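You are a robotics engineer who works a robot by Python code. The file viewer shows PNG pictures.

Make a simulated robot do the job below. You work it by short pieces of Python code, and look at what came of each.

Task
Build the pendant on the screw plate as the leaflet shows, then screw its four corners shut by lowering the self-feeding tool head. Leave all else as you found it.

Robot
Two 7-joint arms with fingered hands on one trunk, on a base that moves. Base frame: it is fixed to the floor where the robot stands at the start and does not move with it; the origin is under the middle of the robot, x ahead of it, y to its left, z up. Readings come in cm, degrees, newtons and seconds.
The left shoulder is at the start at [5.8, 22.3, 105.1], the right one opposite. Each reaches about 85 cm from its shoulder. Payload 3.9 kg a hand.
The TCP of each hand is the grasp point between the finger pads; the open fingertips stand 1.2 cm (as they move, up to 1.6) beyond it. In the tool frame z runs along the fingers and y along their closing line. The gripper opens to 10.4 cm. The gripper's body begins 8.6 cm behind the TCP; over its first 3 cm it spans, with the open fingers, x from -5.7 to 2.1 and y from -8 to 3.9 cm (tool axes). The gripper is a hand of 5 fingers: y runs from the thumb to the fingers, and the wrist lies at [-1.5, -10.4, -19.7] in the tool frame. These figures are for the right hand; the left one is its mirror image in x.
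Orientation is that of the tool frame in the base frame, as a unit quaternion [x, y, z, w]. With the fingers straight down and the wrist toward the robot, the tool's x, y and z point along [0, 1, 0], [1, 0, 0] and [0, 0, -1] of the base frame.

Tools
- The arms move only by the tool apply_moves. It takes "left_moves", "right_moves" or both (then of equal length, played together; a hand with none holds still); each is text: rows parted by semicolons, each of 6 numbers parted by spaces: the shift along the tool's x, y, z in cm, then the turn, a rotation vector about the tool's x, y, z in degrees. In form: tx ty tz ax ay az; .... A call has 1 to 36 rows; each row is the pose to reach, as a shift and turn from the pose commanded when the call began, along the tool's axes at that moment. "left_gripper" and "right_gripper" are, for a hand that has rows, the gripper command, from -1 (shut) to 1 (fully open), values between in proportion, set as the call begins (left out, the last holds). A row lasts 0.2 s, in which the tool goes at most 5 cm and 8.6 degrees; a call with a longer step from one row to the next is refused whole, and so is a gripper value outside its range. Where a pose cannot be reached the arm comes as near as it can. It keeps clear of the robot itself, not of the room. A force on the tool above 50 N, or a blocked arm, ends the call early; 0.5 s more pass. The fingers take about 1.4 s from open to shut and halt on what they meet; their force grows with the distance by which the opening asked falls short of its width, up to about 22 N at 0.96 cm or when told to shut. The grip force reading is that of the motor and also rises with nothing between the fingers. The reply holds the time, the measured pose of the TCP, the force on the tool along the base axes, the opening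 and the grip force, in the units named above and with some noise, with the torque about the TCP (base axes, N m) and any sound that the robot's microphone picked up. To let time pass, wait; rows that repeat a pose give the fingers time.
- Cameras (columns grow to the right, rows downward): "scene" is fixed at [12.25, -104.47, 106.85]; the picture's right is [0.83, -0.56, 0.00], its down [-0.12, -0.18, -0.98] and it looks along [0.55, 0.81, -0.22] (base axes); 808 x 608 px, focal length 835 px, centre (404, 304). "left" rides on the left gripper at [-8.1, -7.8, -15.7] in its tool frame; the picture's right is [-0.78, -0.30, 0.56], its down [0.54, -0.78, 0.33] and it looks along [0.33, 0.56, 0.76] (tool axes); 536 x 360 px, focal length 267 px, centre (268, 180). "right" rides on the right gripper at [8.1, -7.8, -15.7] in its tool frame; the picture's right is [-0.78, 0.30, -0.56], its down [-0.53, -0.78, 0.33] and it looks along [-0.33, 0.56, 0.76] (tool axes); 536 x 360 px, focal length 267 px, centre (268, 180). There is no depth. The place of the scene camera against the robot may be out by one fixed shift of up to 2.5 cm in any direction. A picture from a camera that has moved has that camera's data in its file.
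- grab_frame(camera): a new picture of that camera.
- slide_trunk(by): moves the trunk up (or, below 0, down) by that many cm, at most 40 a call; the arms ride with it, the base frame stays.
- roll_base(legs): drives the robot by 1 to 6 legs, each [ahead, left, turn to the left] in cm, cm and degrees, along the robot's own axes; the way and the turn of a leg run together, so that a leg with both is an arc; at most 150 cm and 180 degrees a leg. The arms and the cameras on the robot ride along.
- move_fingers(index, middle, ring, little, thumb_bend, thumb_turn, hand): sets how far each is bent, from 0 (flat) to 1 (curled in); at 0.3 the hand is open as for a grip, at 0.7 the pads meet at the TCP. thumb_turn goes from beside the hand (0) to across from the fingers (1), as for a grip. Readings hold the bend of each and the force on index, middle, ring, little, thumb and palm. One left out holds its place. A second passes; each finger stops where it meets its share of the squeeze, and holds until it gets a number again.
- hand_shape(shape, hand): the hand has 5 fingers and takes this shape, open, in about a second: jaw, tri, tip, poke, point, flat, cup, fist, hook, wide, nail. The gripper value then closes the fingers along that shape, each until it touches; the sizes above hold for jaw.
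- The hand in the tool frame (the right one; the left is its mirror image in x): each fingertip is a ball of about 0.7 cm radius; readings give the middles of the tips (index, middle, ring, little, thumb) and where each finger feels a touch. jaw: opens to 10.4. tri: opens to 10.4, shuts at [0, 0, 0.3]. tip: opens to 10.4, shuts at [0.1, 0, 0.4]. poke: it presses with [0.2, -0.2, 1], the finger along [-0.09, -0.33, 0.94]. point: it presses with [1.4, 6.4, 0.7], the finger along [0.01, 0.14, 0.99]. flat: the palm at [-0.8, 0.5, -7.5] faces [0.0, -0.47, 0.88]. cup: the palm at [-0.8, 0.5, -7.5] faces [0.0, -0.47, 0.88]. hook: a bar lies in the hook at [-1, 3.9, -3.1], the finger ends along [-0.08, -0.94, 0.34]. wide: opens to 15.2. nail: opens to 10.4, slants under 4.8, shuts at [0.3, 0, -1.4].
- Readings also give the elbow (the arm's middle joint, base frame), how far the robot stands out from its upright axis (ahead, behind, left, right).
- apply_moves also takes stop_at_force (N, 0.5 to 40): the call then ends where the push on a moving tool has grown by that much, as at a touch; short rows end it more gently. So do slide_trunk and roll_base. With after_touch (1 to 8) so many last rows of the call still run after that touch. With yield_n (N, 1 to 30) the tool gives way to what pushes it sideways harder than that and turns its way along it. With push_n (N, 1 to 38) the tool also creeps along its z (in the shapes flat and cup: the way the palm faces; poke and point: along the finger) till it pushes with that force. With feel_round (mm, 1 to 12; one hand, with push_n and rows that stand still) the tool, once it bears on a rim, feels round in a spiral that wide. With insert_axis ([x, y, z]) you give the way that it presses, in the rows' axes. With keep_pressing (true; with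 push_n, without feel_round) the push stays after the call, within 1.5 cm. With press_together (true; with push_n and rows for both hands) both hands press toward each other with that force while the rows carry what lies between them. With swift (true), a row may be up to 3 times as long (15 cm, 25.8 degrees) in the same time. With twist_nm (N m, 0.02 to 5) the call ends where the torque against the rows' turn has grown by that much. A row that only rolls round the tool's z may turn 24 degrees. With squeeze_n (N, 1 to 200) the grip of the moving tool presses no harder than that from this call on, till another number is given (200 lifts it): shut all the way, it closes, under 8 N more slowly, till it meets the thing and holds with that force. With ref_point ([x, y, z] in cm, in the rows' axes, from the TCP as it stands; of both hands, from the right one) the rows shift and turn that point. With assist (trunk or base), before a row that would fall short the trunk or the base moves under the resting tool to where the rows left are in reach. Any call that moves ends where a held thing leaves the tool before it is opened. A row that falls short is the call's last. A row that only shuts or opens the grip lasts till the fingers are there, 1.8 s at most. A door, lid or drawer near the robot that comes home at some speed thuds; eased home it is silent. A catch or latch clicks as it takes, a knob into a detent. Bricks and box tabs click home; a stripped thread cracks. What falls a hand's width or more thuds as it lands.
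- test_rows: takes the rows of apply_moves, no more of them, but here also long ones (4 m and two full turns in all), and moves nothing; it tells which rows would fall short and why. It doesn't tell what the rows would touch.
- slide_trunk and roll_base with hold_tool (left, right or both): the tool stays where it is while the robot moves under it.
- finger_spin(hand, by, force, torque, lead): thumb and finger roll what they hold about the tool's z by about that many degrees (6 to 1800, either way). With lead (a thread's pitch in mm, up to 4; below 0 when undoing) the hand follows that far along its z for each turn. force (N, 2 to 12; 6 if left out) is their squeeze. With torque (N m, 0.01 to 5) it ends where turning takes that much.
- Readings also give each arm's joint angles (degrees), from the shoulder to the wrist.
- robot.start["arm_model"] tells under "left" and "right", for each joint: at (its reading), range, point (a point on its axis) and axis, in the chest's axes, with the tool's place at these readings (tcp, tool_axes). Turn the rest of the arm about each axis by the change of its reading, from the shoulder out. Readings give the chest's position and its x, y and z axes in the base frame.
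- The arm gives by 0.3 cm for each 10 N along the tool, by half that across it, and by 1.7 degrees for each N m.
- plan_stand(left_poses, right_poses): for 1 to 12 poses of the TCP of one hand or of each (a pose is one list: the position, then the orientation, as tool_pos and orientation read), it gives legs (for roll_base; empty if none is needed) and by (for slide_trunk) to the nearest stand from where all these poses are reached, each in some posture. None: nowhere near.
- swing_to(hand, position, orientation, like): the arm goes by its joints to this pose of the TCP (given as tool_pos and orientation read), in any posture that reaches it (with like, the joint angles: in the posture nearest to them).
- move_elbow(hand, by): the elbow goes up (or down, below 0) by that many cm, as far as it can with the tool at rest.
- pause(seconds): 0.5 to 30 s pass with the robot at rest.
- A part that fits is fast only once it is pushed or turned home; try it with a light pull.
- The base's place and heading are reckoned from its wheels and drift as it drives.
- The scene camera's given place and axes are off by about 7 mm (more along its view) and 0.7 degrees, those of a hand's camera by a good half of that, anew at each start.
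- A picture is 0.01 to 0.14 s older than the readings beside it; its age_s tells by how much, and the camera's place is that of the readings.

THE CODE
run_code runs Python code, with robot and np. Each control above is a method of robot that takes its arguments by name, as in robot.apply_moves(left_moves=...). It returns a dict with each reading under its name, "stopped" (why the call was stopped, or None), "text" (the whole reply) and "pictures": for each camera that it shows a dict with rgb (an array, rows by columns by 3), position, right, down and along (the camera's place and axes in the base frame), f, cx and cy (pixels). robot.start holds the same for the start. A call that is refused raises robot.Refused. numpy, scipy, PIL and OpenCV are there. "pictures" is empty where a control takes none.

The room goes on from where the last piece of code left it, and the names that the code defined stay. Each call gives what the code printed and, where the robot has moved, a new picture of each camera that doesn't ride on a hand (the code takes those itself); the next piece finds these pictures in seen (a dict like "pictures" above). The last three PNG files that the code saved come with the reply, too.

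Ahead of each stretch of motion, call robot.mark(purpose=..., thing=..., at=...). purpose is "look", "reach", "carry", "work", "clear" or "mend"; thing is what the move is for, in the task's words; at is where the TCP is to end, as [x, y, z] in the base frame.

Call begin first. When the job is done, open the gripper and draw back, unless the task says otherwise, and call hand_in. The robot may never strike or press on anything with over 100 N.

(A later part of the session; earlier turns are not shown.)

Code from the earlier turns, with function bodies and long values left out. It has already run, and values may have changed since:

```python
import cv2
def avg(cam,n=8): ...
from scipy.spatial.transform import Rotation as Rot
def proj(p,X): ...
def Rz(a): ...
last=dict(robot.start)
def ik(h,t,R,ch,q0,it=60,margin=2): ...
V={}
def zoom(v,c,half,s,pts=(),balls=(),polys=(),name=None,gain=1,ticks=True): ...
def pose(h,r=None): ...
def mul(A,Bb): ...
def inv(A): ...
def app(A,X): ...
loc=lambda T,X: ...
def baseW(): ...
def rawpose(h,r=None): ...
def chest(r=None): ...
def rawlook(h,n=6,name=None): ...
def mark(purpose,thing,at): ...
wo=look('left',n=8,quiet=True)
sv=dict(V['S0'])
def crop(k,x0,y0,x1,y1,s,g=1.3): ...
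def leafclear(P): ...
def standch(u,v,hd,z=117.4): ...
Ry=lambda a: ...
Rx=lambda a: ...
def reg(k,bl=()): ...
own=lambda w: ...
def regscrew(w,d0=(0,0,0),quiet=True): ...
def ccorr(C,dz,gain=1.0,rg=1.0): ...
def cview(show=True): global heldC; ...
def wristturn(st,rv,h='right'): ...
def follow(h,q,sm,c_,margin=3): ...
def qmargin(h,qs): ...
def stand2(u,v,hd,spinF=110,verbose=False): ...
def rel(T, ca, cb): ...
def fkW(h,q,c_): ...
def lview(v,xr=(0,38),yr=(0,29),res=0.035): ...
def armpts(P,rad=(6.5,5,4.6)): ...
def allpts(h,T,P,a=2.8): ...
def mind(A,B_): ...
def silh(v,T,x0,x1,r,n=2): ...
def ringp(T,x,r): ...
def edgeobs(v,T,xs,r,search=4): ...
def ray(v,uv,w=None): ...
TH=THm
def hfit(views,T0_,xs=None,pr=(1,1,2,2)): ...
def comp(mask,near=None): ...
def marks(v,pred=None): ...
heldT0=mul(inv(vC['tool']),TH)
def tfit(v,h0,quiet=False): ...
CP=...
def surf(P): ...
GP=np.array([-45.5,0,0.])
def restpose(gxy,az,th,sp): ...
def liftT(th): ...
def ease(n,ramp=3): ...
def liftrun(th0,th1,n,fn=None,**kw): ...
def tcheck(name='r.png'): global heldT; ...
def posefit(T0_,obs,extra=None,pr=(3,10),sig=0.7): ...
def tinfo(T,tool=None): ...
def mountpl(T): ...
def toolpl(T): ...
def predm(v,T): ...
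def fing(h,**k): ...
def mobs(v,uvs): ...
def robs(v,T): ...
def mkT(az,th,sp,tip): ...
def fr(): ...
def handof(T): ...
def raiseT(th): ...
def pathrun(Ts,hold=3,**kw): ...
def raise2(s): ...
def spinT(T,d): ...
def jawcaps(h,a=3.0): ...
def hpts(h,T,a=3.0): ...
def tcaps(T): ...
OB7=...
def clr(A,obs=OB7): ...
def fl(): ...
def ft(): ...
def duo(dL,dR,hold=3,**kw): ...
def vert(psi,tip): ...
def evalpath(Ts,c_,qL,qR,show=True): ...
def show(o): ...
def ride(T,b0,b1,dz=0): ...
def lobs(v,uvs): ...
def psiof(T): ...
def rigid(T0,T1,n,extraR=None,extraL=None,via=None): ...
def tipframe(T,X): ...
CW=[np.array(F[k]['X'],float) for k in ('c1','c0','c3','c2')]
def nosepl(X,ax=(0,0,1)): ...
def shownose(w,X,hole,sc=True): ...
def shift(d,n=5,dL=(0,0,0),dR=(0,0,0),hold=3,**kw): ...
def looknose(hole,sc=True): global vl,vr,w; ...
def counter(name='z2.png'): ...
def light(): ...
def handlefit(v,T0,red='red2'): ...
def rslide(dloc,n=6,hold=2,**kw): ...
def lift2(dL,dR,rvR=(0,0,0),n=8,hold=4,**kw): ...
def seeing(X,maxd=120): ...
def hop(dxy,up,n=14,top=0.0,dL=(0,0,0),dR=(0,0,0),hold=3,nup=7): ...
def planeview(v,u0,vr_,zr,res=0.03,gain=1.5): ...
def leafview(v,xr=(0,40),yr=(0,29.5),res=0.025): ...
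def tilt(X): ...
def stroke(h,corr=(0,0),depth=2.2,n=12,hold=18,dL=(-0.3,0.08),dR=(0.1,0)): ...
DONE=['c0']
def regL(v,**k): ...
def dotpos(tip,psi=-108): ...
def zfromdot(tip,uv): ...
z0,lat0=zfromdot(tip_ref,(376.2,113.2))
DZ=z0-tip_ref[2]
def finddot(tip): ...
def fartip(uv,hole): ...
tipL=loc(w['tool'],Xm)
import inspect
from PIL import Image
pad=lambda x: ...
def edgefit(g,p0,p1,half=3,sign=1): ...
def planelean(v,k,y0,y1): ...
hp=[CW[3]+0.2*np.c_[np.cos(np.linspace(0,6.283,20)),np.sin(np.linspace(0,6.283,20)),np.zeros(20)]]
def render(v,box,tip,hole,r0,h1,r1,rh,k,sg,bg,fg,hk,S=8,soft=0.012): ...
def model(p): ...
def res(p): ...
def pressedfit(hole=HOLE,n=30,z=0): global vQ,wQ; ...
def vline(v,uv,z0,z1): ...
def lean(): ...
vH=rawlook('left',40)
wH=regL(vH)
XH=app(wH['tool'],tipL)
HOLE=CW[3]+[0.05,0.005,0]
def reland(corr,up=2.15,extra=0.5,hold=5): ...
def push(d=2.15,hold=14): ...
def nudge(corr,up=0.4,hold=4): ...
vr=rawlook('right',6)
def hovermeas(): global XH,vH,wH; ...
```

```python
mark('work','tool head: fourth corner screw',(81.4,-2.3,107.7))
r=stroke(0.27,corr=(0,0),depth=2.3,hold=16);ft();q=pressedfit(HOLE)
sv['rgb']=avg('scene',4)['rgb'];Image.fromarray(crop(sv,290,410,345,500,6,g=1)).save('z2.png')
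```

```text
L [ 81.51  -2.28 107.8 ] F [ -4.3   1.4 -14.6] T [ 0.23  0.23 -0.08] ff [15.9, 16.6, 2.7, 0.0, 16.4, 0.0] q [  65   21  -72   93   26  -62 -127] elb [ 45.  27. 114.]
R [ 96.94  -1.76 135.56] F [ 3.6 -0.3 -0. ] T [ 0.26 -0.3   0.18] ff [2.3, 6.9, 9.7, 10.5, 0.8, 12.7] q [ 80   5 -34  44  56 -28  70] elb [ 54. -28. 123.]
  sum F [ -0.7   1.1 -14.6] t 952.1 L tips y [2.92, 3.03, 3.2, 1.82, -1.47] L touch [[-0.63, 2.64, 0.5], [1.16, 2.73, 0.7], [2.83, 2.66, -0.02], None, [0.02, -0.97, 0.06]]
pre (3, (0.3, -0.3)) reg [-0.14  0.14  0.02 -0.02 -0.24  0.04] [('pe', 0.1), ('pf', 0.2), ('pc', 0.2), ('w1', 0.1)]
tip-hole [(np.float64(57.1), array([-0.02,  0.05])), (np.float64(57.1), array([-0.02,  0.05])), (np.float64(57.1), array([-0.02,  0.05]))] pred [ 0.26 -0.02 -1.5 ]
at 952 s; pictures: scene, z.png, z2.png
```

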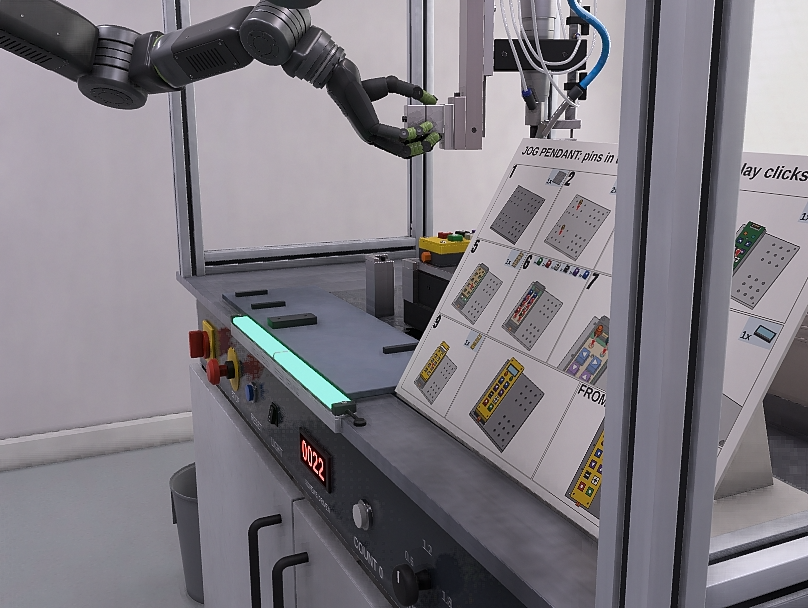

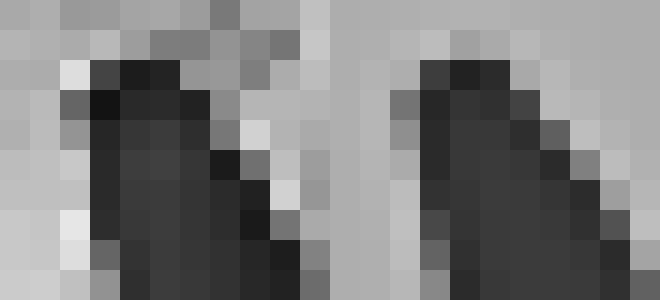

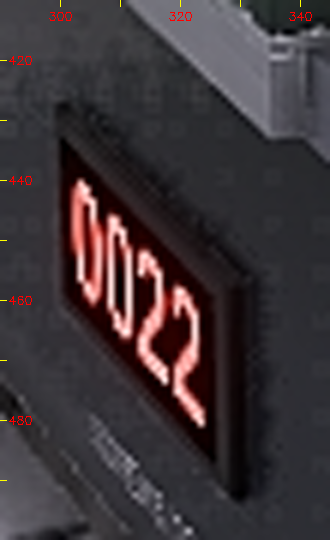

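```python
DONE.append('c2')
print(OB7);print(np.round(CP,2));print(TH);print(last['right_fingertips'],last['right_bend'],last['right_touch'])
```

```text
{'upr': ([55.5, 42.8, 0], [60, 46, 200]), 'panel': ([56, 43.8, 80], [140, 46, 200]), 'bench': ([53, -60, 60], [140, 60, 82.3]), 'estop': ([51, 10, 66], [56, 33, 78]), 'post2': ([73.9, -0.5, 80], [76.9, 2.6, 89.1]), 'post3': ([101.5, -0.4, 80], [104.3, 2.7, 89.1]), 'stand': ([76.1, -23.9, 80], [96.7, -4.3, 89.4]), 'pend': ([77.5, -12.8, 89], [95.1, -6.75, 92.9])}
[[  0.     0.     0.  ]
 [-12.5   -7.6   -2.65]
 [-12.5  -10.    -2.65]
 [-13.3  -12.65  -2.3 ]
 [-13.3  -12.65   2.3 ]
 [-15.3  -17.5   -1.85]
 [-15.3  -17.5    1.85]
 [-35.     2.5   -2.65]
 [-39.5   -7.5   -2.65]]
(array([123.85,  27.47,  82.68]), array([[ 0.99,  0.17,  0.  ],
       [-0.17,  0.99, -0.  ],
       [-0.  ,  0.  ,  1.  ]]))
[[0.5, -1.74, -4.21], [-0.98, -1.72, -4.24], [-2.31, -2.25, -4.63], [-3.38, -1.12, -2.45], [-1.68, -0.89, -1.72]] [0.92, 0.92, 0.92, 0.79, 0.98, 1.0] [[0.55, -1.57, -4.65], [-0.99, -1.44, -4.57], [-2.15, -2.05, -4.72], [-4.56, 1.19, -5.87], [0.28, -2.31, -7.04]]
at 952 s; pictures: none, as the robot has not moved
```

```python
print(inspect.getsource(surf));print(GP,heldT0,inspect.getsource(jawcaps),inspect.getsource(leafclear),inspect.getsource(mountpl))
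c=[]
for k,v in list(V.items())+[(k,globals()[k]) for k in ('vA','vB','wo','wl','vLa','v2','vr2')]:
    try:
        P_=app(TH,[[0,0,0],[-17,-15,0],[-35,0,0],[-10,8,0]]);d=P_-v['position']
        if (d@v['along']).min()<=0: continue
        u=proj(v,P_)
        if (u>10).all() and (u[:,0]<526).all() and (u[:,1]<350).all(): c.append((round(float(np.linalg.norm(d[1])),1),k,np.round(v['position'])))
    except Exception as e: pass
c.sort(key=lambda a:a[0]);print(c[:14],len(c))
```

```text
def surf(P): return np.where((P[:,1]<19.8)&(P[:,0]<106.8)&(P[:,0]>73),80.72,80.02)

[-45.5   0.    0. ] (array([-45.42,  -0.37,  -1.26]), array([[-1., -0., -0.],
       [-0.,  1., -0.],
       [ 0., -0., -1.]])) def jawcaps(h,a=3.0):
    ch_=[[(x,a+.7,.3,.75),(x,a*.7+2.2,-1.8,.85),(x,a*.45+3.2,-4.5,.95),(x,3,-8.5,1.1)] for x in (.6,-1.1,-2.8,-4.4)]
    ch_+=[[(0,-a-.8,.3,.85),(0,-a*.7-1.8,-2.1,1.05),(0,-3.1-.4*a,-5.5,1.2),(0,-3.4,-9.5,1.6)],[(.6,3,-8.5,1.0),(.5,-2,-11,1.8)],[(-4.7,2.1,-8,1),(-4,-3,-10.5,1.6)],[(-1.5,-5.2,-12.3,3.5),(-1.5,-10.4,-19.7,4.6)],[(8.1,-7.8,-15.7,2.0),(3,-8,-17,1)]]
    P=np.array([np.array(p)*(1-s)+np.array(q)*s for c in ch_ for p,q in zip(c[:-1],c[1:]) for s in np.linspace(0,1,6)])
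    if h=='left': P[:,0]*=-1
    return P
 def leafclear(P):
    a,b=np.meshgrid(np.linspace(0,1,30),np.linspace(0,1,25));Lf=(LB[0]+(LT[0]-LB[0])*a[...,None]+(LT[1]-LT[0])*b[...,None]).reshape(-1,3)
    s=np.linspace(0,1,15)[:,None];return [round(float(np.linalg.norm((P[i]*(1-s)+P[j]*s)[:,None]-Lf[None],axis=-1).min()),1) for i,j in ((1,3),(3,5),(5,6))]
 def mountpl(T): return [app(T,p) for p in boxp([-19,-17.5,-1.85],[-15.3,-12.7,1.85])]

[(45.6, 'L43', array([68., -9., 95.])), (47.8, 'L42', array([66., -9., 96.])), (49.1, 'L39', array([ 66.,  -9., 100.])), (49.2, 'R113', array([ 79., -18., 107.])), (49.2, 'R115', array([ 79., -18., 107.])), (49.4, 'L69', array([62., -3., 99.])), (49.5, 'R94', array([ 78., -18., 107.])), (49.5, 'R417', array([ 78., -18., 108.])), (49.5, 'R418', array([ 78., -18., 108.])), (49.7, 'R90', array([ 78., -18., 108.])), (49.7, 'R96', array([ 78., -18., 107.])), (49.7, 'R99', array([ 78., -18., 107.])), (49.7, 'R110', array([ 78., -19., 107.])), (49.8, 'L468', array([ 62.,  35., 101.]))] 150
at 952 s; pictures: none, as the robot has not moved
```

```python
def big(v,polys,s=2,g=1.4):
    im=cv2.resize((255*(v['rgb']/255.)**(1/g)).astype(np.uint8),None,fx=s,fy=s,interpolation=cv2.INTER_CUBIC)
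    for pl in polys:
        pl=np.array(pl)
        if ((pl-v['position'])@v['along']).min()>1: cv2.polylines(im,[np.int32(proj(v,pl)*s)],True,(255,0,0),1,cv2.LINE_AA)
    return im
Image.fromarray(big(V['L468'],toolpl(TH),3)).save('z.png');Image.fromarray(big(V['R417'],toolpl(TH),3)).save('z2.png');Image.fromarray(big(wo,toolpl(TH),3)).save('l.png')
```

```text
at 952 s; pictures: z.png, z2.png, l.png
```

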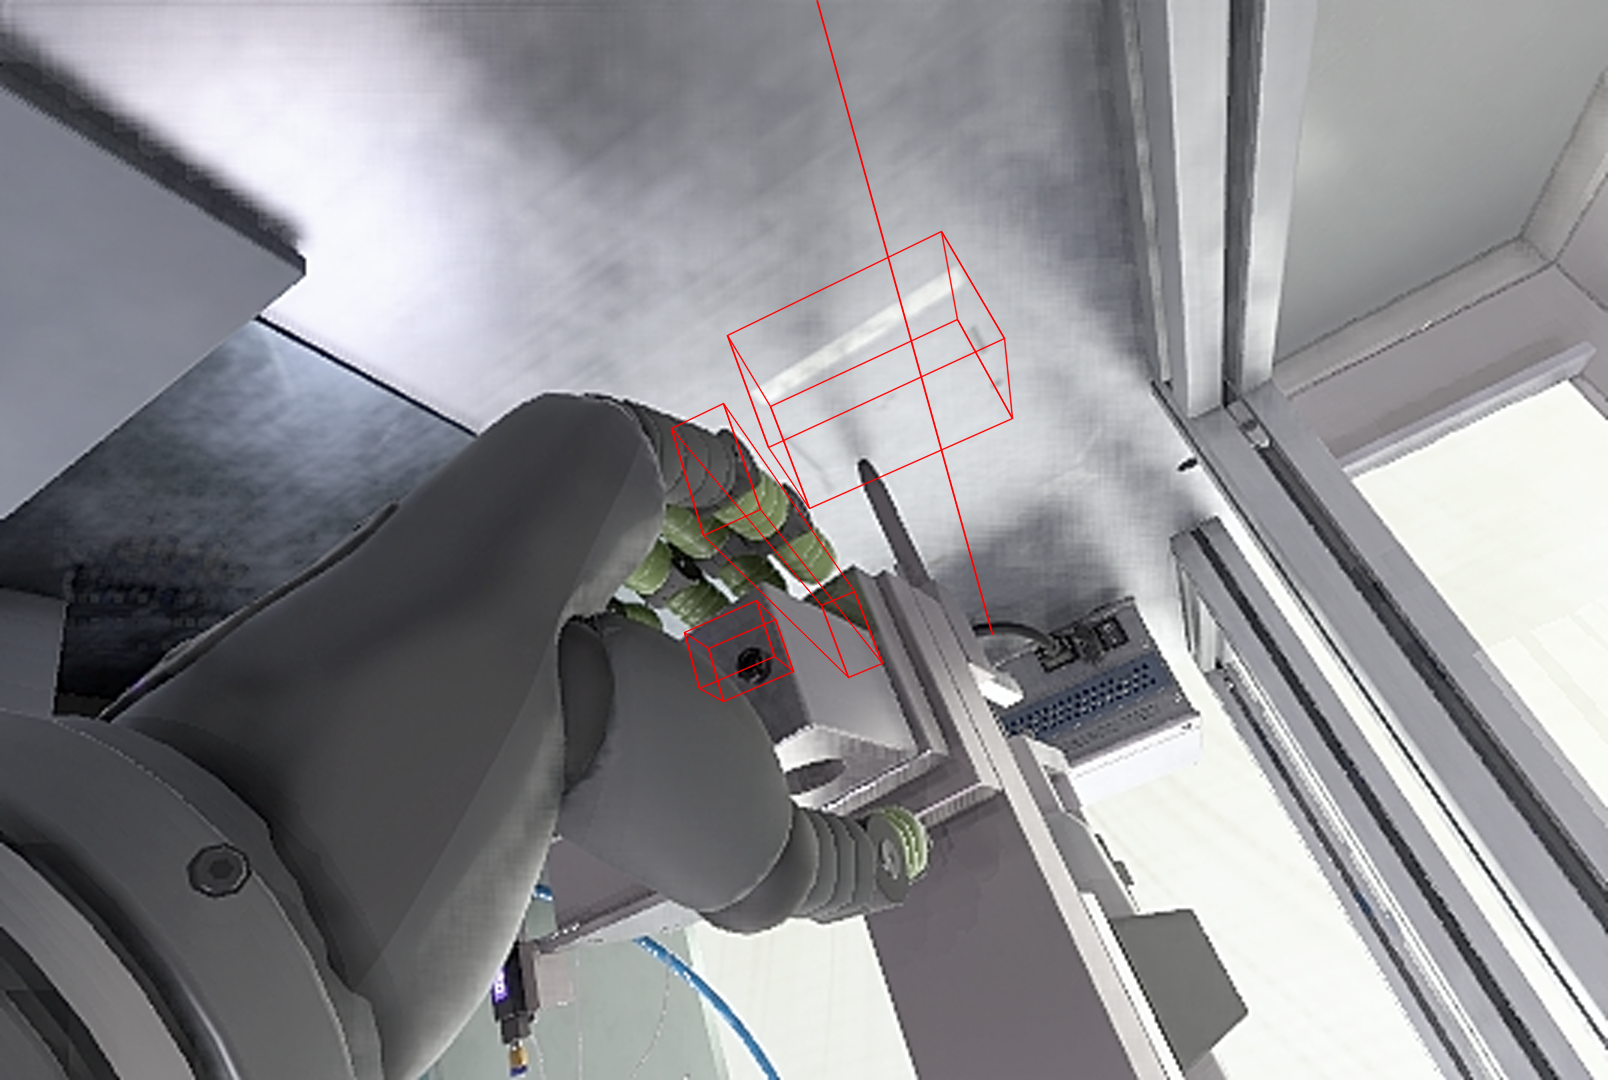

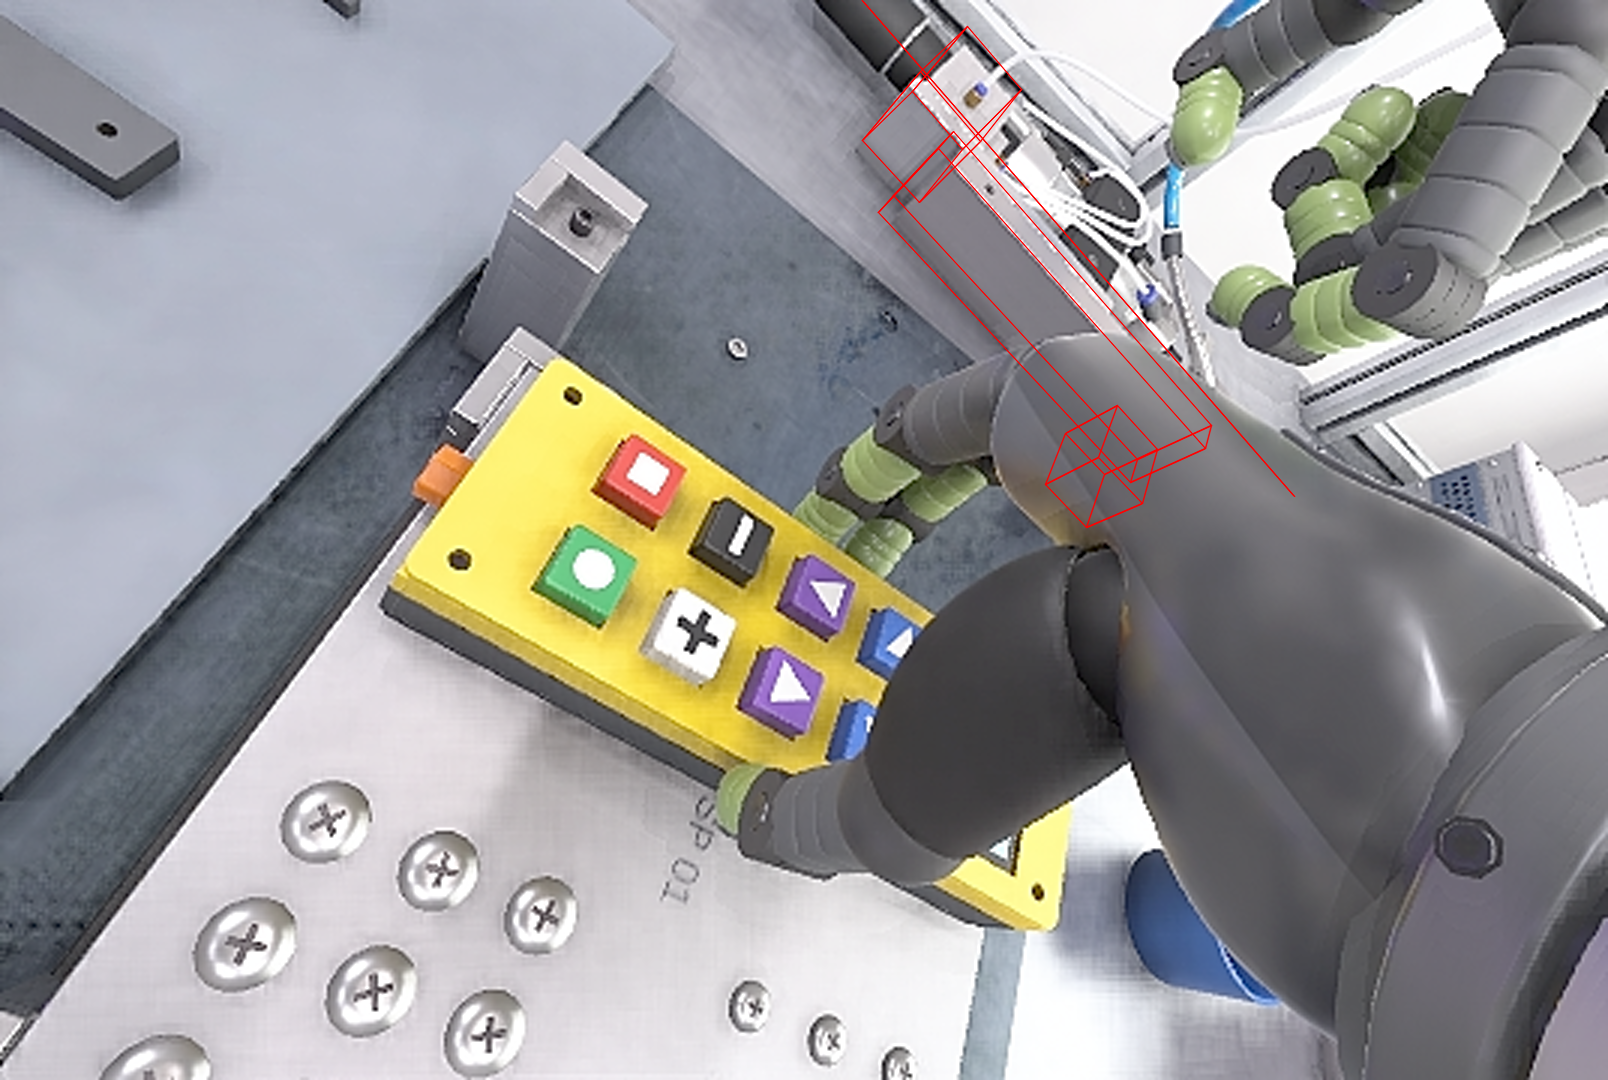

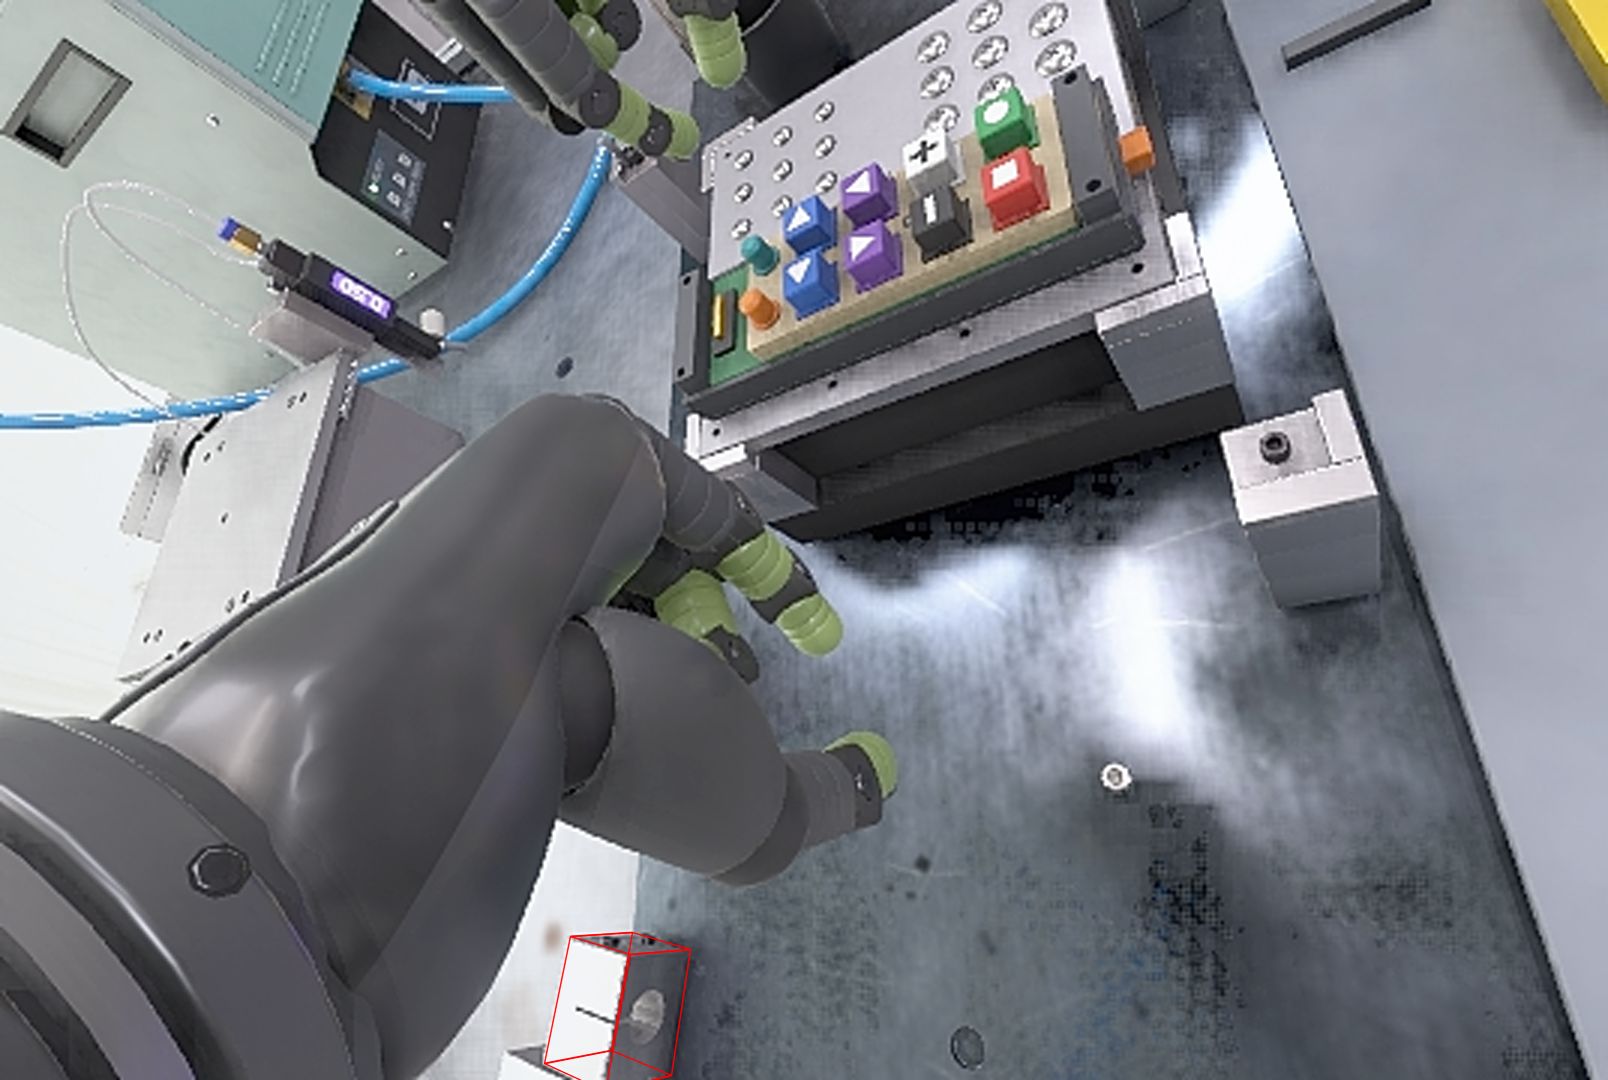

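```python
Tn=vert(-108,HOLE+[0,0,-0.65-1.45]);Ln,Rn=rawpose('left'),rawpose('right')
hL=mul(inv(Ln),Tn);hR=mul(inv(Rn),Tn)
print('L tcp in TH',loc(Tn,Ln[0]),'R tcp in TH',loc(Tn,Rn[0]),'axis in R',app(hR,[-46,0,0]),np.round(hR[1],2))
qL0=np.array(last['left_joint angles']);qR0=np.array(last['right_joint angles']);c0=chest();b0=baseW();print(b0,c0[0],np.round(c0[1],3))
print(standch(*b0[0],b0[1],127.3)[0], last['stands out'])
def standch2(u,v,hd,z):
    cx=np.interp(z,[84.6,105.7,117.4,127.3],[12,1.97,-1.2,-2.7]);pt=np.interp(z,[84.6,105.7,117.4,127.3],[30.7,9.67,2.4,0.3])
    return np.r_[np.array([u,v])+Rz(hd)[:2,:2]@[cx,0],z],Rz(hd)@Rot.from_euler('y',pt,degrees=True).as_matrix()
print(standch2(*b0[0],b0[1],127.3)[0])
def planted(n,az,th,sp,comp=1.45):
    T=mkT(az,th,sp,[0,0,0]);return (np.r_[n,80.02]+T[1]@[0.65+comp,0,0]+[0,0,0.27*np.cos(np.radians(th))],T[1])
import itertools,time
t0=time.time();out=[]
for (bv,hd,z),(n,az,th,sp) in itertools.product([(-3,25,118),(2,20,118),(2,28,118),(7,20,118),(7,28,118),(10.9,19.5,118),(2,28,110),(7,20,110)],[((104,24),18,75,90),((108,25),20,75,90),((108,25),20,75,105),((112,26),22,75,90),((112,26),22,72,105)]):
    o=evalpath([planted(n,az,th,sp)],standch2(25,bv,hd,z),qL0,qR0)[0];print((bv,hd,z),(n,az,th,sp),end=' ');show(o)
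print(time.time()-t0)
```

```text
[ 69 -19 -90  24  -2 -42 -87] qR [ 81   2 -15  26 103 -40  -4] [ 48.  19. 106.] [ 66.  -7. 118.]
(-3, 25, 118) ((112, 26), 22, 72, 105) [113.  26.  78.] e 0.01 LR 17.9 RT 11.1 ('bench', 1.9) ('panel', 15.1) leaf 27.0 qL [  59   -3  -70   45  -16  -32 -107] qR [ 80   0 -11  23 110 -30 -17] [ 45.  27. 101.] [ 66.  -8. 113.]
(2, 20, 118) ((104, 24), 18, 75, 90) [105.  24.  78.] e 0.0 LR 12.2 RT 9.9 ('bench', 3.2) ('pend', 12.2) leaf 22.7 qL [ 55   0 -76  71 -16 -67 -97] qR [ 70   9 -26  53 100 -37  15] [45. 31. 98.] [ 65. -11. 108.]
(2, 20, 118) ((108, 25), 20, 75, 90) [109.  25.  78.] e 0.01 LR 13.3 RT 9.6 ('bench', 3.2) ('panel', 14.8) leaf 28.6 qL [ 58  -7 -74  55 -16 -61 -96] qR [ 84   1 -16  20 108 -48  -9] [ 47.  28. 100.] [ 66.  -7. 115.]
(2, 20, 118) ((108, 25), 20, 75, 105) [109.  25.  78.] e 0.01 LR 16.7 RT 11.1 ('bench', 3.2) ('pend', 13.2) leaf 25.1 qL [  57    8  -73   69   -9  -48 -109] qR [ 73   5 -27  44  99 -23  13] [44. 36. 99.] [ 65.  -9. 109.]
(2, 20, 118) ((112, 26), 22, 75, 90) [113.  26.  78.] e 3.98 LR 13.8 RT 10.8 ('bench', 3.2) ('panel', 14.1) leaf 31.2 qL [ 64 -18 -73  30 -17 -50 -92] qR [ 81   1 -15  26 104 -44  -5] [ 49.  22. 104.] [ 65.  -5. 118.]
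(2, 20, 118) ((112, 26), 22, 72, 105) [113.  26.  78.] e 0.02 LR 16.9 RT 10.8 ('bench', 1.9) ('panel', 15.1) leaf 28.6 qL [  58    0  -71   53  -17  -41 -104] qR [ 79  -1 -13  26 109 -33 -14] [ 46.  31. 100.] [ 65.  -6. 112.]
(2, 28, 118) ((104, 24), 18, 75, 90) [105.  24.  78.] e 0.01 LR 12.8 RT 10.1 ('bench', 3.2) ('pend', 9.4) leaf 19.7 qL [ 56  -9 -78  62 -17 -61 -98] qR [ 65  21 -27  66  97 -33  25] [43. 29. 99.] [ 68. -13. 105.]
(2, 28, 118) ((108, 25), 20, 75, 90) [109.  25.  78.] e 0.0 LR 11.1 RT 9.6 ('bench', 3.2) ('pend', 11.9) leaf 24.1 qL [ 60 -18 -76  42 -17 -53 -95] qR [ 72  15 -20  45 104 -42   8] [ 45.  24. 102.] [ 68.  -9. 109.]
(2, 28, 118) ((108, 25), 20, 75, 105) [109.  25.  78.] e 0.01 LR 17.8 RT 11.3 ('bench', 3.2) ('pend', 10.4) leaf 21.0 qL [  59   -3  -75   59   -9  -42 -112] qR [ 69  20 -34  59  90 -18  33] [ 43.  33. 100.] [ 68. -12. 107.]
(2, 28, 118) ((112, 26), 22, 75, 90) [113.  26.  78.] e 3.91 LR 14.4 RT 9.9 ('bench', 3.2) ('panel', 14.1) leaf 30.5 qL [ 70 -19 -96  32   2 -46 -86] qR [ 87   9 -12  12 108 -51 -14] [ 46.  25. 104.] [ 68.  -5. 119.]
(2, 28, 118) ((112, 26), 22, 72, 105) [113.  26.  78.] e 0.0 LR 16.3 RT 10.9 ('bench', 1.9) ('pend', 10.7) leaf 24.2 qL [  60  -13  -73   38  -19  -33 -103] qR [ 70  14 -21  48 105 -26   5] [ 45.  27. 102.] [ 68.  -9. 107.]
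(7, 20, 118) ((104, 24), 18, 75, 90) [105.  24.  78.] e 0.02 LR 10.9 RT 9.7 ('bench', 3.2) ('pend', 11.0) leaf 23.2 qL [ 55  -7 -78  65 -18 -70 -95] qR [ 67  15 -26  60 101 -39  18] [46. 32. 99.] [ 65. -10. 106.]
(7, 20, 118) ((108, 25), 20, 75, 90) [109.  25.  78.] e 0.02 LR 10.5 RT 9.2 ('bench', 3.2) ('pend', 14.3) leaf 27.8 qL [ 59 -14 -76  48 -17 -62 -93] qR [ 76   9 -19  37 106 -48   1] [ 48.  29. 101.] [ 66.  -6. 111.]
(7, 20, 118) ((108, 25), 20, 75, 105) [109.  25.  78.] e 0.0 LR 15.9 RT 10.8 ('bench', 3.2) ('pend', 11.7) leaf 25.0 qL [  57    2  -75   66  -11  -52 -107] qR [ 69  13 -28  54  97 -25  20] [46. 37. 99.] [ 66.  -8. 107.]
(7, 20, 118) ((112, 26), 22, 75, 90) [113.  26.  78.] e 12.73 LR 18.8 RT 13.1 ('bench', 3.2) ('panel', 14.1) leaf 35.3 qL [ 71 -19 -99  32   5 -54 -82] qR [ 88   4 -11  10 108 -54 -15] [ 50.  26. 104.] [ 66.  -3. 123.]
(7, 20, 118) ((112, 26), 22, 72, 105) [113.  26.  78.] e 0.02 LR 15.2 RT 10.5 ('bench', 1.9) ('pend', 12.8) leaf 28.1 qL [  58   -6  -74   49  -19  -44 -101] qR [ 72   7 -17  40 106 -33  -2] [ 47.  33. 100.] [ 66.  -6. 109.]
(7, 28, 118) ((104, 24), 18, 75, 90) [105.  24.  78.] e 0.02 LR 11.9 RT 9.9 ('bench', 3.2) ('pend', 8.8) leaf 20.4 qL [ 56 -16 -80  56 -18 -63 -96] qR [ 62  28 -25  72 100 -35  27] [ 44.  30. 100.] [ 68. -12. 105.]
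(7, 28, 118) ((108, 25), 20, 75, 90) [109.  25.  78.] e 4.22 LR 9.8 RT 9.3 ('bench', 3.2) ('pend', 10.4) leaf 24.5 qL [ 68 -19 -99  43   0 -58 -84] qR [ 68  22 -20  54 105 -44  12] [ 45.  29. 102.] [ 69.  -8. 107.]
(7, 28, 118) ((108, 25), 20, 75, 105) [109.  25.  78.] e 0.02 LR 17.1 RT 11.1 ('bench', 3.2) ('pend', 9.5) leaf 21.5 qL [  58   -9  -77   56  -11  -46 -109] qR [ 65  27 -31  67  91 -20  36] [ 44.  34. 100.] [ 68. -11. 106.]
(7, 28, 118) ((112, 26), 22, 75, 90) [113.  26.  78.] e 8.05 LR 11.5 RT 8.9 ('bench', 3.2) ('panel', 14.1) leaf 30.3 qL [ 70 -19 -97  35   2 -51 -85] qR [ 83  15 -14  21 109 -55  -8] [ 46.  29. 103.] [ 69.  -3. 115.]
(7, 28, 118) ((112, 26), 22, 72, 105) [113.  26.  78.] e 0.02 LR 15.5 RT 10.7 ('bench', 1.9) ('pend', 9.4) leaf 24.5 qL [ 62 -19 -81  33 -18 -36 -96] qR [ 66  21 -22  56 105 -28  11] [ 46.  29. 103.] [ 68.  -8. 106.]
(10.9, 19.5, 118) ((104, 24), 18, 75, 90) [105.  24.  78.] e 0.02 LR 9.9 RT 9.4 ('bench', 3.2) ('pend', 10.7) leaf 24.1 qL [ 55 -12 -79  61 -18 -71 -94] qR [ 65  19 -24  64 103 -41  19] [47. 33. 99.] [ 65.  -9. 105.]
(10.9, 19.5, 118) ((108, 25), 20, 75, 90) [109.  25.  78.] e 0.19 LR 9.2 RT 8.9 ('bench', 3.2) ('pend', 13.3) leaf 28.4 qL [ 65 -19 -90  43  -6 -64 -85] qR [ 74  13 -19  42 107 -50   4] [ 50.  30. 104.] [ 66.  -5. 109.]
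(10.9, 19.5, 118) ((108, 25), 20, 75, 105) [109.  25.  78.] e 0.0 LR 15.0 RT 10.6 ('upr', 2.8) ('pend', 11.1) leaf 25.8 qL [  57   -3  -76   64  -13  -55 -105] qR [ 67  17 -27  59  98 -27  22] [ 47.  38. 100.] [ 65.  -7. 106.]
(10.9, 19.5, 118) ((112, 26), 22, 75, 90) [113.  26.  78.] e 4.48 LR 12.7 RT 9.4 ('bench', 3.2) ('panel', 14.1) leaf 33.4 qL [ 70 -19 -97  34   3 -57 -82] qR [ 97   5 -10   6 112 -61 -25] [ 49.  30. 104.] [ 67.  -2. 117.]
(10.9, 19.5, 118) ((112, 26), 22, 72, 105) [113.  26.  78.] e 0.01 LR 14.1 RT 10.3 ('bench', 1.9) ('pend', 12.0) leaf 28.7 qL [ 59 -11 -76  45 -20 -46 -99] qR [ 70  11 -18  46 106 -35   2] [ 48.  34. 101.] [ 66.  -5. 107.]
(2, 28, 110) ((104, 24), 18, 75, 90) [105.  24.  78.] e 0.0 LR 11.7 RT 9.7 ('bench', 3.2) ('pend', 3.9) leaf 18.9 qL [  66   -7  -75   76   -9  -73 -105] qR [ 77  24 -28  70  86 -36  43] [46. 32. 93.] [ 71. -13. 101.]
(2, 28, 110) ((108, 25), 20, 75, 90) [109.  25.  78.] e 0.0 LR 9.3 RT 9.3 ('bench', 3.2) ('pend', 6.1) leaf 22.3 qL [  69  -13  -74   61   -9  -67 -104] qR [ 83  18 -24  52  97 -42  24] [48. 29. 95.] [ 71.  -9. 104.]
(2, 28, 110) ((108, 25), 20, 75, 105) [109.  25.  78.] e 0.01 LR 16.6 RT 10.9 ('bench', 3.2) ('pend', 4.6) leaf 20.3 qL [  69    1  -73   74    1  -55 -118] qR [ 79  22 -32  65  69 -25  57] [45. 36. 95.] [ 71. -11. 102.]
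(2, 28, 110) ((112, 26), 22, 75, 90) [113.  26.  78.] e 0.62 LR 10.1 RT 8.9 ('bench', 3.2) ('pend', 13.2) leaf 27.5 qL [ 81 -19 -90  44   7 -58 -93] qR [ 97  11 -17  19 104 -51   0] [ 50.  27. 101.] [ 71.  -5. 111.]
(2, 28, 110) ((112, 26), 22, 72, 105) [113.  26.  78.] e 0.0 LR 15.7 RT 10.8 ('bench', 1.9) ('pend', 5.1) leaf 21.6 qL [  69   -6  -73   60   -6  -48 -114] qR [ 81  19 -29  56  90 -25  31] [47. 33. 95.] [ 71. -10. 103.]
(7, 20, 110) ((104, 24), 18, 75, 90) [105.  24.  78.] e 0.0 LR 9.8 RT 9.4 ('bench', 3.2) ('pend', 5.8) leaf 21.4 qL [  65   -5  -75   79  -11  -81 -102] qR [ 79  18 -27  66  93 -40  35] [49. 35. 93.] [ 69. -10. 101.]
(7, 20, 110) ((108, 25), 20, 75, 90) [109.  25.  78.] e 0.0 LR 7.8 RT 8.9 ('bench', 3.2) ('pend', 8.4) leaf 25.3 qL [  68  -10  -74   65  -10  -75 -101] qR [ 86  12 -23  45 101 -47  17] [51. 32. 95.] [ 69.  -7. 105.]
(7, 20, 110) ((108, 25), 20, 75, 105) [109.  25.  78.] e 0.0 LR 15.1 RT 10.6 ('upr', 0.4) ('pend', 6.4) leaf 22.8 qL [  68    5  -73   81   -3  -64 -113] qR [ 81  15 -31  60  81 -27  44] [48. 40. 94.] [ 69.  -9. 102.]
(7, 20, 110) ((112, 26), 22, 75, 90) [113.  26.  78.] e 8.98 LR 14.1 RT 10.7 ('bench', 3.2) ('panel', 14.1) leaf 32.8 qL [ 72 -17 -73  47 -10 -67 -99] qR [102   4 -14   6 107 -56  -8] [52. 28. 97.] [ 67.  -2. 117.]
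(7, 20, 110) ((112, 26), 22, 72, 105) [113.  26.  78.] e 0.0 LR 14.0 RT 10.4 ('upr', 1.5) ('pend', 7.0) leaf 24.9 qL [  68    0  -73   68   -8  -58 -110] qR [ 82  12 -25  50  96 -30  21] [50. 37. 94.] [ 69.  -7. 103.]
1.249983310699463
at 952 s; pictures: none, as the robot has not moved
```

```python
CP2=CP.copy();CP2[0]=[-1.5,0,0]
def restn(n,az,th,sp):
    """nose (compressed) above xy n; lowest point on the bench/plate"""
    R=Rz(az)@Ry(th)@Rx(sp);t=np.r_[n,0]-R@CP2[0]*[1,1,0];P=CP2@R.T+t;h=P[:,2]-surf(P);h[0]-=0.27*np.cos(np.radians(th));t[2]-=h.min();return (t,R),h-h.min()
from scipy.interpolate import PchipInterpolator as PC
def laykeys(n0,az0,th0,sp0):
    n0=np.array(n0,float);nf=np.array([121.7,28.0])
    return np.array([[*n0,az0,th0,sp0],[*n0,az0,63,80],[*n0,az0-2,52,58],[*(n0+(nf-n0)*0.08),az0-7,42,40],[*(n0+(nf-n0)*0.42),6,30,24],[*(n0+(nf-n0)*0.75),-2,17,10],[*(n0+(nf-n0)*0.95),-7,7,3],[*nf,-8,2.5,1]])
def laypath(K,n):
    f=PC(np.arange(len(K)),K);return [restn(k[:2],*k[2:]) for k in f(np.linspace(0,len(K)-1,n))]
K=laykeys((111,26),20,73,105)
for T,h in laypath(K,15):
    H=mul(T,inv(hR));print(np.round(T[0],1),np.round(Rot.from_matrix(T[1]).as_euler('ZYX',degrees=True)),'h',np.round(h,1),'corner',np.round(app(T,CP[5]),1),'hand',np.round(H[0],1),'rear',np.round(app(T,[-62.5,0,0])))
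def evalR(Ts,cs,q):
    o=[]
    for T,c_ in zip(Ts,cs):
        H=mul(T,inv(hR));q,e,P=ik('right',H[0],H[1],c_,q,margin=4);A=armpts(P);ob={k:v for k,v in OB7.items()}
        o.append((q,e,P,min(clr(A).items(),key=lambda x:x[1]),mind(A[:18],tcaps(T)),min(leafclear(P))))
    return o
Ts=[T for T,h in laypath(K,22)]
for st in [(25,2,24,118),(25,2,28,116),(25,5,22,118),(25,5,26,116),(25,7,22,116),(25,7,26,116),(25,7,22,113)]:
    c_=standch2(*st);o0=evalpath([Ts[0]],c_,qL0,qR0)[0];print(st,end=' ');show(o0);o=evalR(Ts,[c_]*len(Ts),o0['qR'])
    print('    emax',round(max(x[1] for x in o),2),'clr',min((x[3] for x in o),key=lambda x:x[1]),'RT',min(x[4] for x in o),'leaf',min(x[5] for x in o),[np.round(o[i][0]).astype(int).tolist() for i in (6,12,21)],np.round(o[-1][2][3]))
```

```text
[111.4  26.1  78.7] [ 20.  73. 105.] h [ 0.   8.7  8.   8.   7.6  8.5  8.2 33.  34.5] corner [90.3 25.2 88.5] hand [ 98.9  27.8 122.9] rear [ 94.  20. 138.]
[111.5  26.2  78.7] [20. 68. 92.] h [ 0.   7.5  6.6  6.4  5.6  6.4  5.7 32.2 32.6] corner [90.1 21.1 86.4] hand [ 94.3  26.5 121.4] rear [ 90.  18. 137.]
[111.6  26.2  78.8] [20. 63. 80.] h [ 0.   6.3  5.2  4.8  4.5  3.7  4.  30.9 29.7] corner [90.8 17.4 84.5] hand [ 89.7  24.9 119.2] rear [ 85.  17. 134.]
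[111.8  26.3  78.9] [19. 58. 69.] h [ 0.   5.1  3.9  2.6  3.5  2.   2.7 29.1 27.2] corner [92.1 14.4 82.7] hand [ 85.4  23.4 116.5] rear [ 80.  15. 132.]
[111.9  26.3  79. ] [18. 52. 58.] h [ 0.   4.   2.   1.4  2.9  0.6  1.8 27.  24.6] corner [93.4 12.2 81.3] hand [ 81.4  22.3 113.3] rear [ 75.  14. 128.]
[112.2  26.3  79.3] [16. 47. 49.] h [ 0.2  2.7  1.4  0.8  2.9  0.   1.7 25.  22.5] corner [94.9 10.8 80.7] hand [ 78.4  22.  110.2] rear [ 71.  15. 125.]
[112.9  26.4  79.9] [13. 42. 40.] h [ 0.7  2.4  1.3  0.7  3.3  0.   2.1 23.  20.5] corner [96.4 10.  80.7] hand [ 76.1  22.5 107.2] rear [ 68.  16. 122.]
[114.6  26.7  80.4] [10. 36. 32.] h [ 1.   2.   1.   0.6  3.7  0.   2.5 20.3 18. ] corner [98.5  9.8 80.7] hand [ 74.8  23.8 103.3] rear [ 65.  18. 117.]
[116.8  27.   80.7] [ 6. 30. 24.] h [ 1.2  1.5  0.6  0.4  4.   0.   2.9 17.  15. ] corner [100.8  10.   80.7] hand [74.5 25.7 98.8] rear [ 63.  21. 112.]
[118.8  27.2  80.8] [ 2. 23. 16.] h [ 1.1  1.4  0.1  0.1  4.1  0.   3.3 13.  11.5] corner [102.6  10.4  80.7] hand [74.6 28.2 93.6] rear [ 61.  25. 106.]
[120.5  27.4  81.1] [-2. 17. 10.] h [1.3 1.  0.6 0.  5.  0.2 3.7 9.2 8.9] corner [103.8  11.1  80.9] hand [75.2 30.8 88.7] rear [61. 30. 99.]
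[121.8  27.6  81.2] [-5. 11.  6.] h [1.2 0.3 0.1 0.3 4.8 0.  3.6 5.8 5.7] corner [104.6  11.8  80.7] hand [76.2 33.  84.2] rear [61. 33. 94.]
[122.6  27.7  81.6] [-7.  7.  3.] h [1.5 0.1 0.  0.3 4.9 0.  3.7 3.4 3.4] corner [105.1  12.4  80.8] hand [77.1 34.3 81.1] rear [61. 35. 89.]
[123.   27.8  82. ] [-8.  4.  2.] h [1.8 0.1 0.  0.3 4.9 0.1 3.8 2.  2. ] corner [105.4  12.6  80.8] hand [77.6 34.8 79.2] rear [61. 36. 87.]
[123.2  27.8  82.3] [-8.  2.  1.] h [2.1 0.  0.  0.3 4.9 0.1 3.8 1.2 1.2] corner [105.5  12.6  80.8] hand [77.9 35.  78.1] rear [61. 36. 85.]
(25, 2, 24, 118) [111.  26.  79.] e 0.0 LR 16.8 RT 11.1 ('bench', 2.9) ('pend', 12.5) leaf 25.5 qL [  59   -1  -72   54  -13  -39 -109] qR [ 73   8 -23  44 102 -24   7] [ 45.  32. 100.] [ 67.  -8. 109.]
    emax 0.01 clr ('pend', 7.6) RT 7.9 leaf 18.4 [[62, 16, -22, 58, 114, -70, -19], [59, 16, -38, 67, 97, -72, -30], [64, -8, -57, 28, 69, -48, -40]] [ 60.   0. 104.]
(25, 2, 28, 116) [111.  26.  79.] e 0.01 LR 17.3 RT 11.2 ('bench', 2.9) ('pend', 9.6) leaf 22.4 qL [  62   -6  -73   53   -9  -39 -112] qR [ 73  18 -30  54  96 -20  24] [44. 32. 99.] [ 69. -10. 106.]
    emax 0.01 clr ('pend', 5.6) RT 7.9 leaf 16.3 [[61, 24, -23, 67, 117, -66, -14], [60, 23, -38, 74, 99, -70, -24], [63, 3, -60, 46, 66, -51, -27]] [ 64.  -3. 100.]
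(25, 5, 22, 118) [111.  26.  79.] e 0.0 LR 16.2 RT 10.9 ('bench', 2.9) ('pend', 12.3) leaf 26.3 qL [  58   -2  -73   56  -14  -43 -107] qR [ 72   9 -23  46 102 -26   8] [ 46.  34. 100.] [ 66.  -7. 108.]
    emax 0.01 clr ('pend', 7.6) RT 7.7 leaf 19.5 [[61, 17, -21, 59, 115, -72, -19], [58, 17, -37, 69, 97, -74, -30], [61, -4, -58, 38, 67, -51, -37]] [ 61.  -0. 102.]
(25, 5, 26, 116) [111.  26.  79.] e 0.0 LR 16.5 RT 11.0 ('bench', 2.9) ('pend', 9.4) leaf 23.5 qL [  61   -6  -74   55  -11  -43 -110] qR [ 72  18 -29  56  96 -22  23] [45. 34. 99.] [ 68.  -9. 106.]
    emax 0.01 clr ('pend', 5.6) RT 7.7 leaf 17.5 [[60, 24, -21, 67, 117, -69, -14], [58, 24, -36, 76, 100, -72, -25], [61, 6, -59, 52, 64, -53, -26]] [64. -3. 99.]
(25, 7, 22, 116) [111.  26.  79.] e 0.01 LR 15.7 RT 10.8 ('bench', 2.9) ('pend', 10.3) leaf 25.5 qL [  61   -3  -74   59  -12  -48 -108] qR [ 73  13 -26  52  98 -26  17] [47. 36. 99.] [ 67.  -7. 106.]
    emax 0.01 clr ('post2', 6.2) RT 7.4 leaf 19.2 [[62, 20, -21, 64, 116, -72, -15], [59, 20, -36, 74, 99, -75, -27], [61, 3, -58, 51, 64, -54, -30]] [62. -2. 99.]
(25, 7, 26, 116) [111.  26.  79.] e 0.01 LR 16.2 RT 10.9 ('bench', 2.9) ('pend', 9.0) leaf 23.7 qL [  61   -8  -75   54  -12  -44 -109] qR [ 70  21 -28  59  96 -23  25] [46. 35. 99.] [ 68.  -9. 105.]
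    emax 0.01 clr ('post2', 5.1) RT 7.5 leaf 18.0 [[59, 26, -20, 69, 118, -70, -13], [57, 26, -35, 79, 100, -73, -25], [59, 9, -58, 58, 63, -55, -25]] [64. -3. 98.]
(25, 7, 22, 113) [111.  26.  79.] e 0.0 LR 15.6 RT 10.8 ('upr', 2.7) ('pend', 8.3) leaf 24.3 qL [  65   -1  -74   66   -8  -52 -111] qR [ 77  16 -29  55  94 -25  27] [47. 38. 97.] [ 68.  -8. 105.]
    emax 0.01 clr ('post2', 4.2) RT 7.2 leaf 18.3 [[66, 21, -22, 67, 116, -71, -11], [63, 22, -36, 78, 100, -76, -22], [64, 6, -60, 59, 64, -57, -24]] [64. -3. 97.]
at 952 s; pictures: none, as the robot has not moved
```

```python
print(robot.start['stands out'])
mark('carry','tool head: back to its place on the bench',(81.7,-2.3,112))
a0,b0_=pose('left'),pose('right');A_=[];B_=[]
for s in ease(13):
    z=5.0*s;f=min(1,z/2.3);A_.append((a0[0]+[0.3*f,-0.08*f,z],a0[1]));B_.append((b0_[0]+[-0.1*f,0,z],b0_[1]))
r=duo(A_,B_,hold=3);ft()
vl=rawlook('left',16);w=regL(vl);X=app(w['tool'],tipL);print(X)
Image.fromarray(zoom(w,proj(w,(CW[0]+CW[2])/2),85,8,pts=[c+[0,0,0.9] for c in []],gain=1.2)).save('z.png')
vr=rawlook('right',4);print(marks(vr))
```

```text
[61.2, 42.4, 43.3, 57.4]
L [ 81.62  -2.31 112.17] F [ -7.7   2.  -24.5] T [ 0.3   0.28 -0.09] ff [19.2, 21.3, 3.7, 0.0, 13.2, 0.0] q [  69   20  -69   95   31  -68 -129] elb [ 46.  27. 117.]
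R [ 97.27  -1.78 139.75] F [  7.6  -2.1 -10.3] T [ 0.76 -0.55  0.42] ff [2.5, 6.7, 8.7, 10.2, 0.5, 13.4] q [ 86   4 -32  40  57 -30  69] elb [ 54. -28. 126.]
  sum F [ -0.1  -0.1 -34.9] t 955.4 L tips y [3.12, 3.03, 3.2, 1.82, -1.4] L touch [[-0.63, 2.66, 0.5], [1.28, 2.86, 0.81], [2.87, 2.82, 0.0], None, [-0.01, -0.85, 0.14]]
pre (4, (0, 0)) reg [-0.03  0.02  0.06 -0.04 -0.08 -0.17] [('pa', 0.1), ('pe', 0.1), ('pf', 0.2), ('pc', 0.1), ('w1', 0.1)]
[94.4  -7.34 94.82]
{'red': array([289.75,  89.56]), 'blue': array([413.51,  63.29]), 'lf': array([117.75,  61.  ]), 'lr': array([41.,  1.])}
at 955 s; pictures: scene, z.png
```

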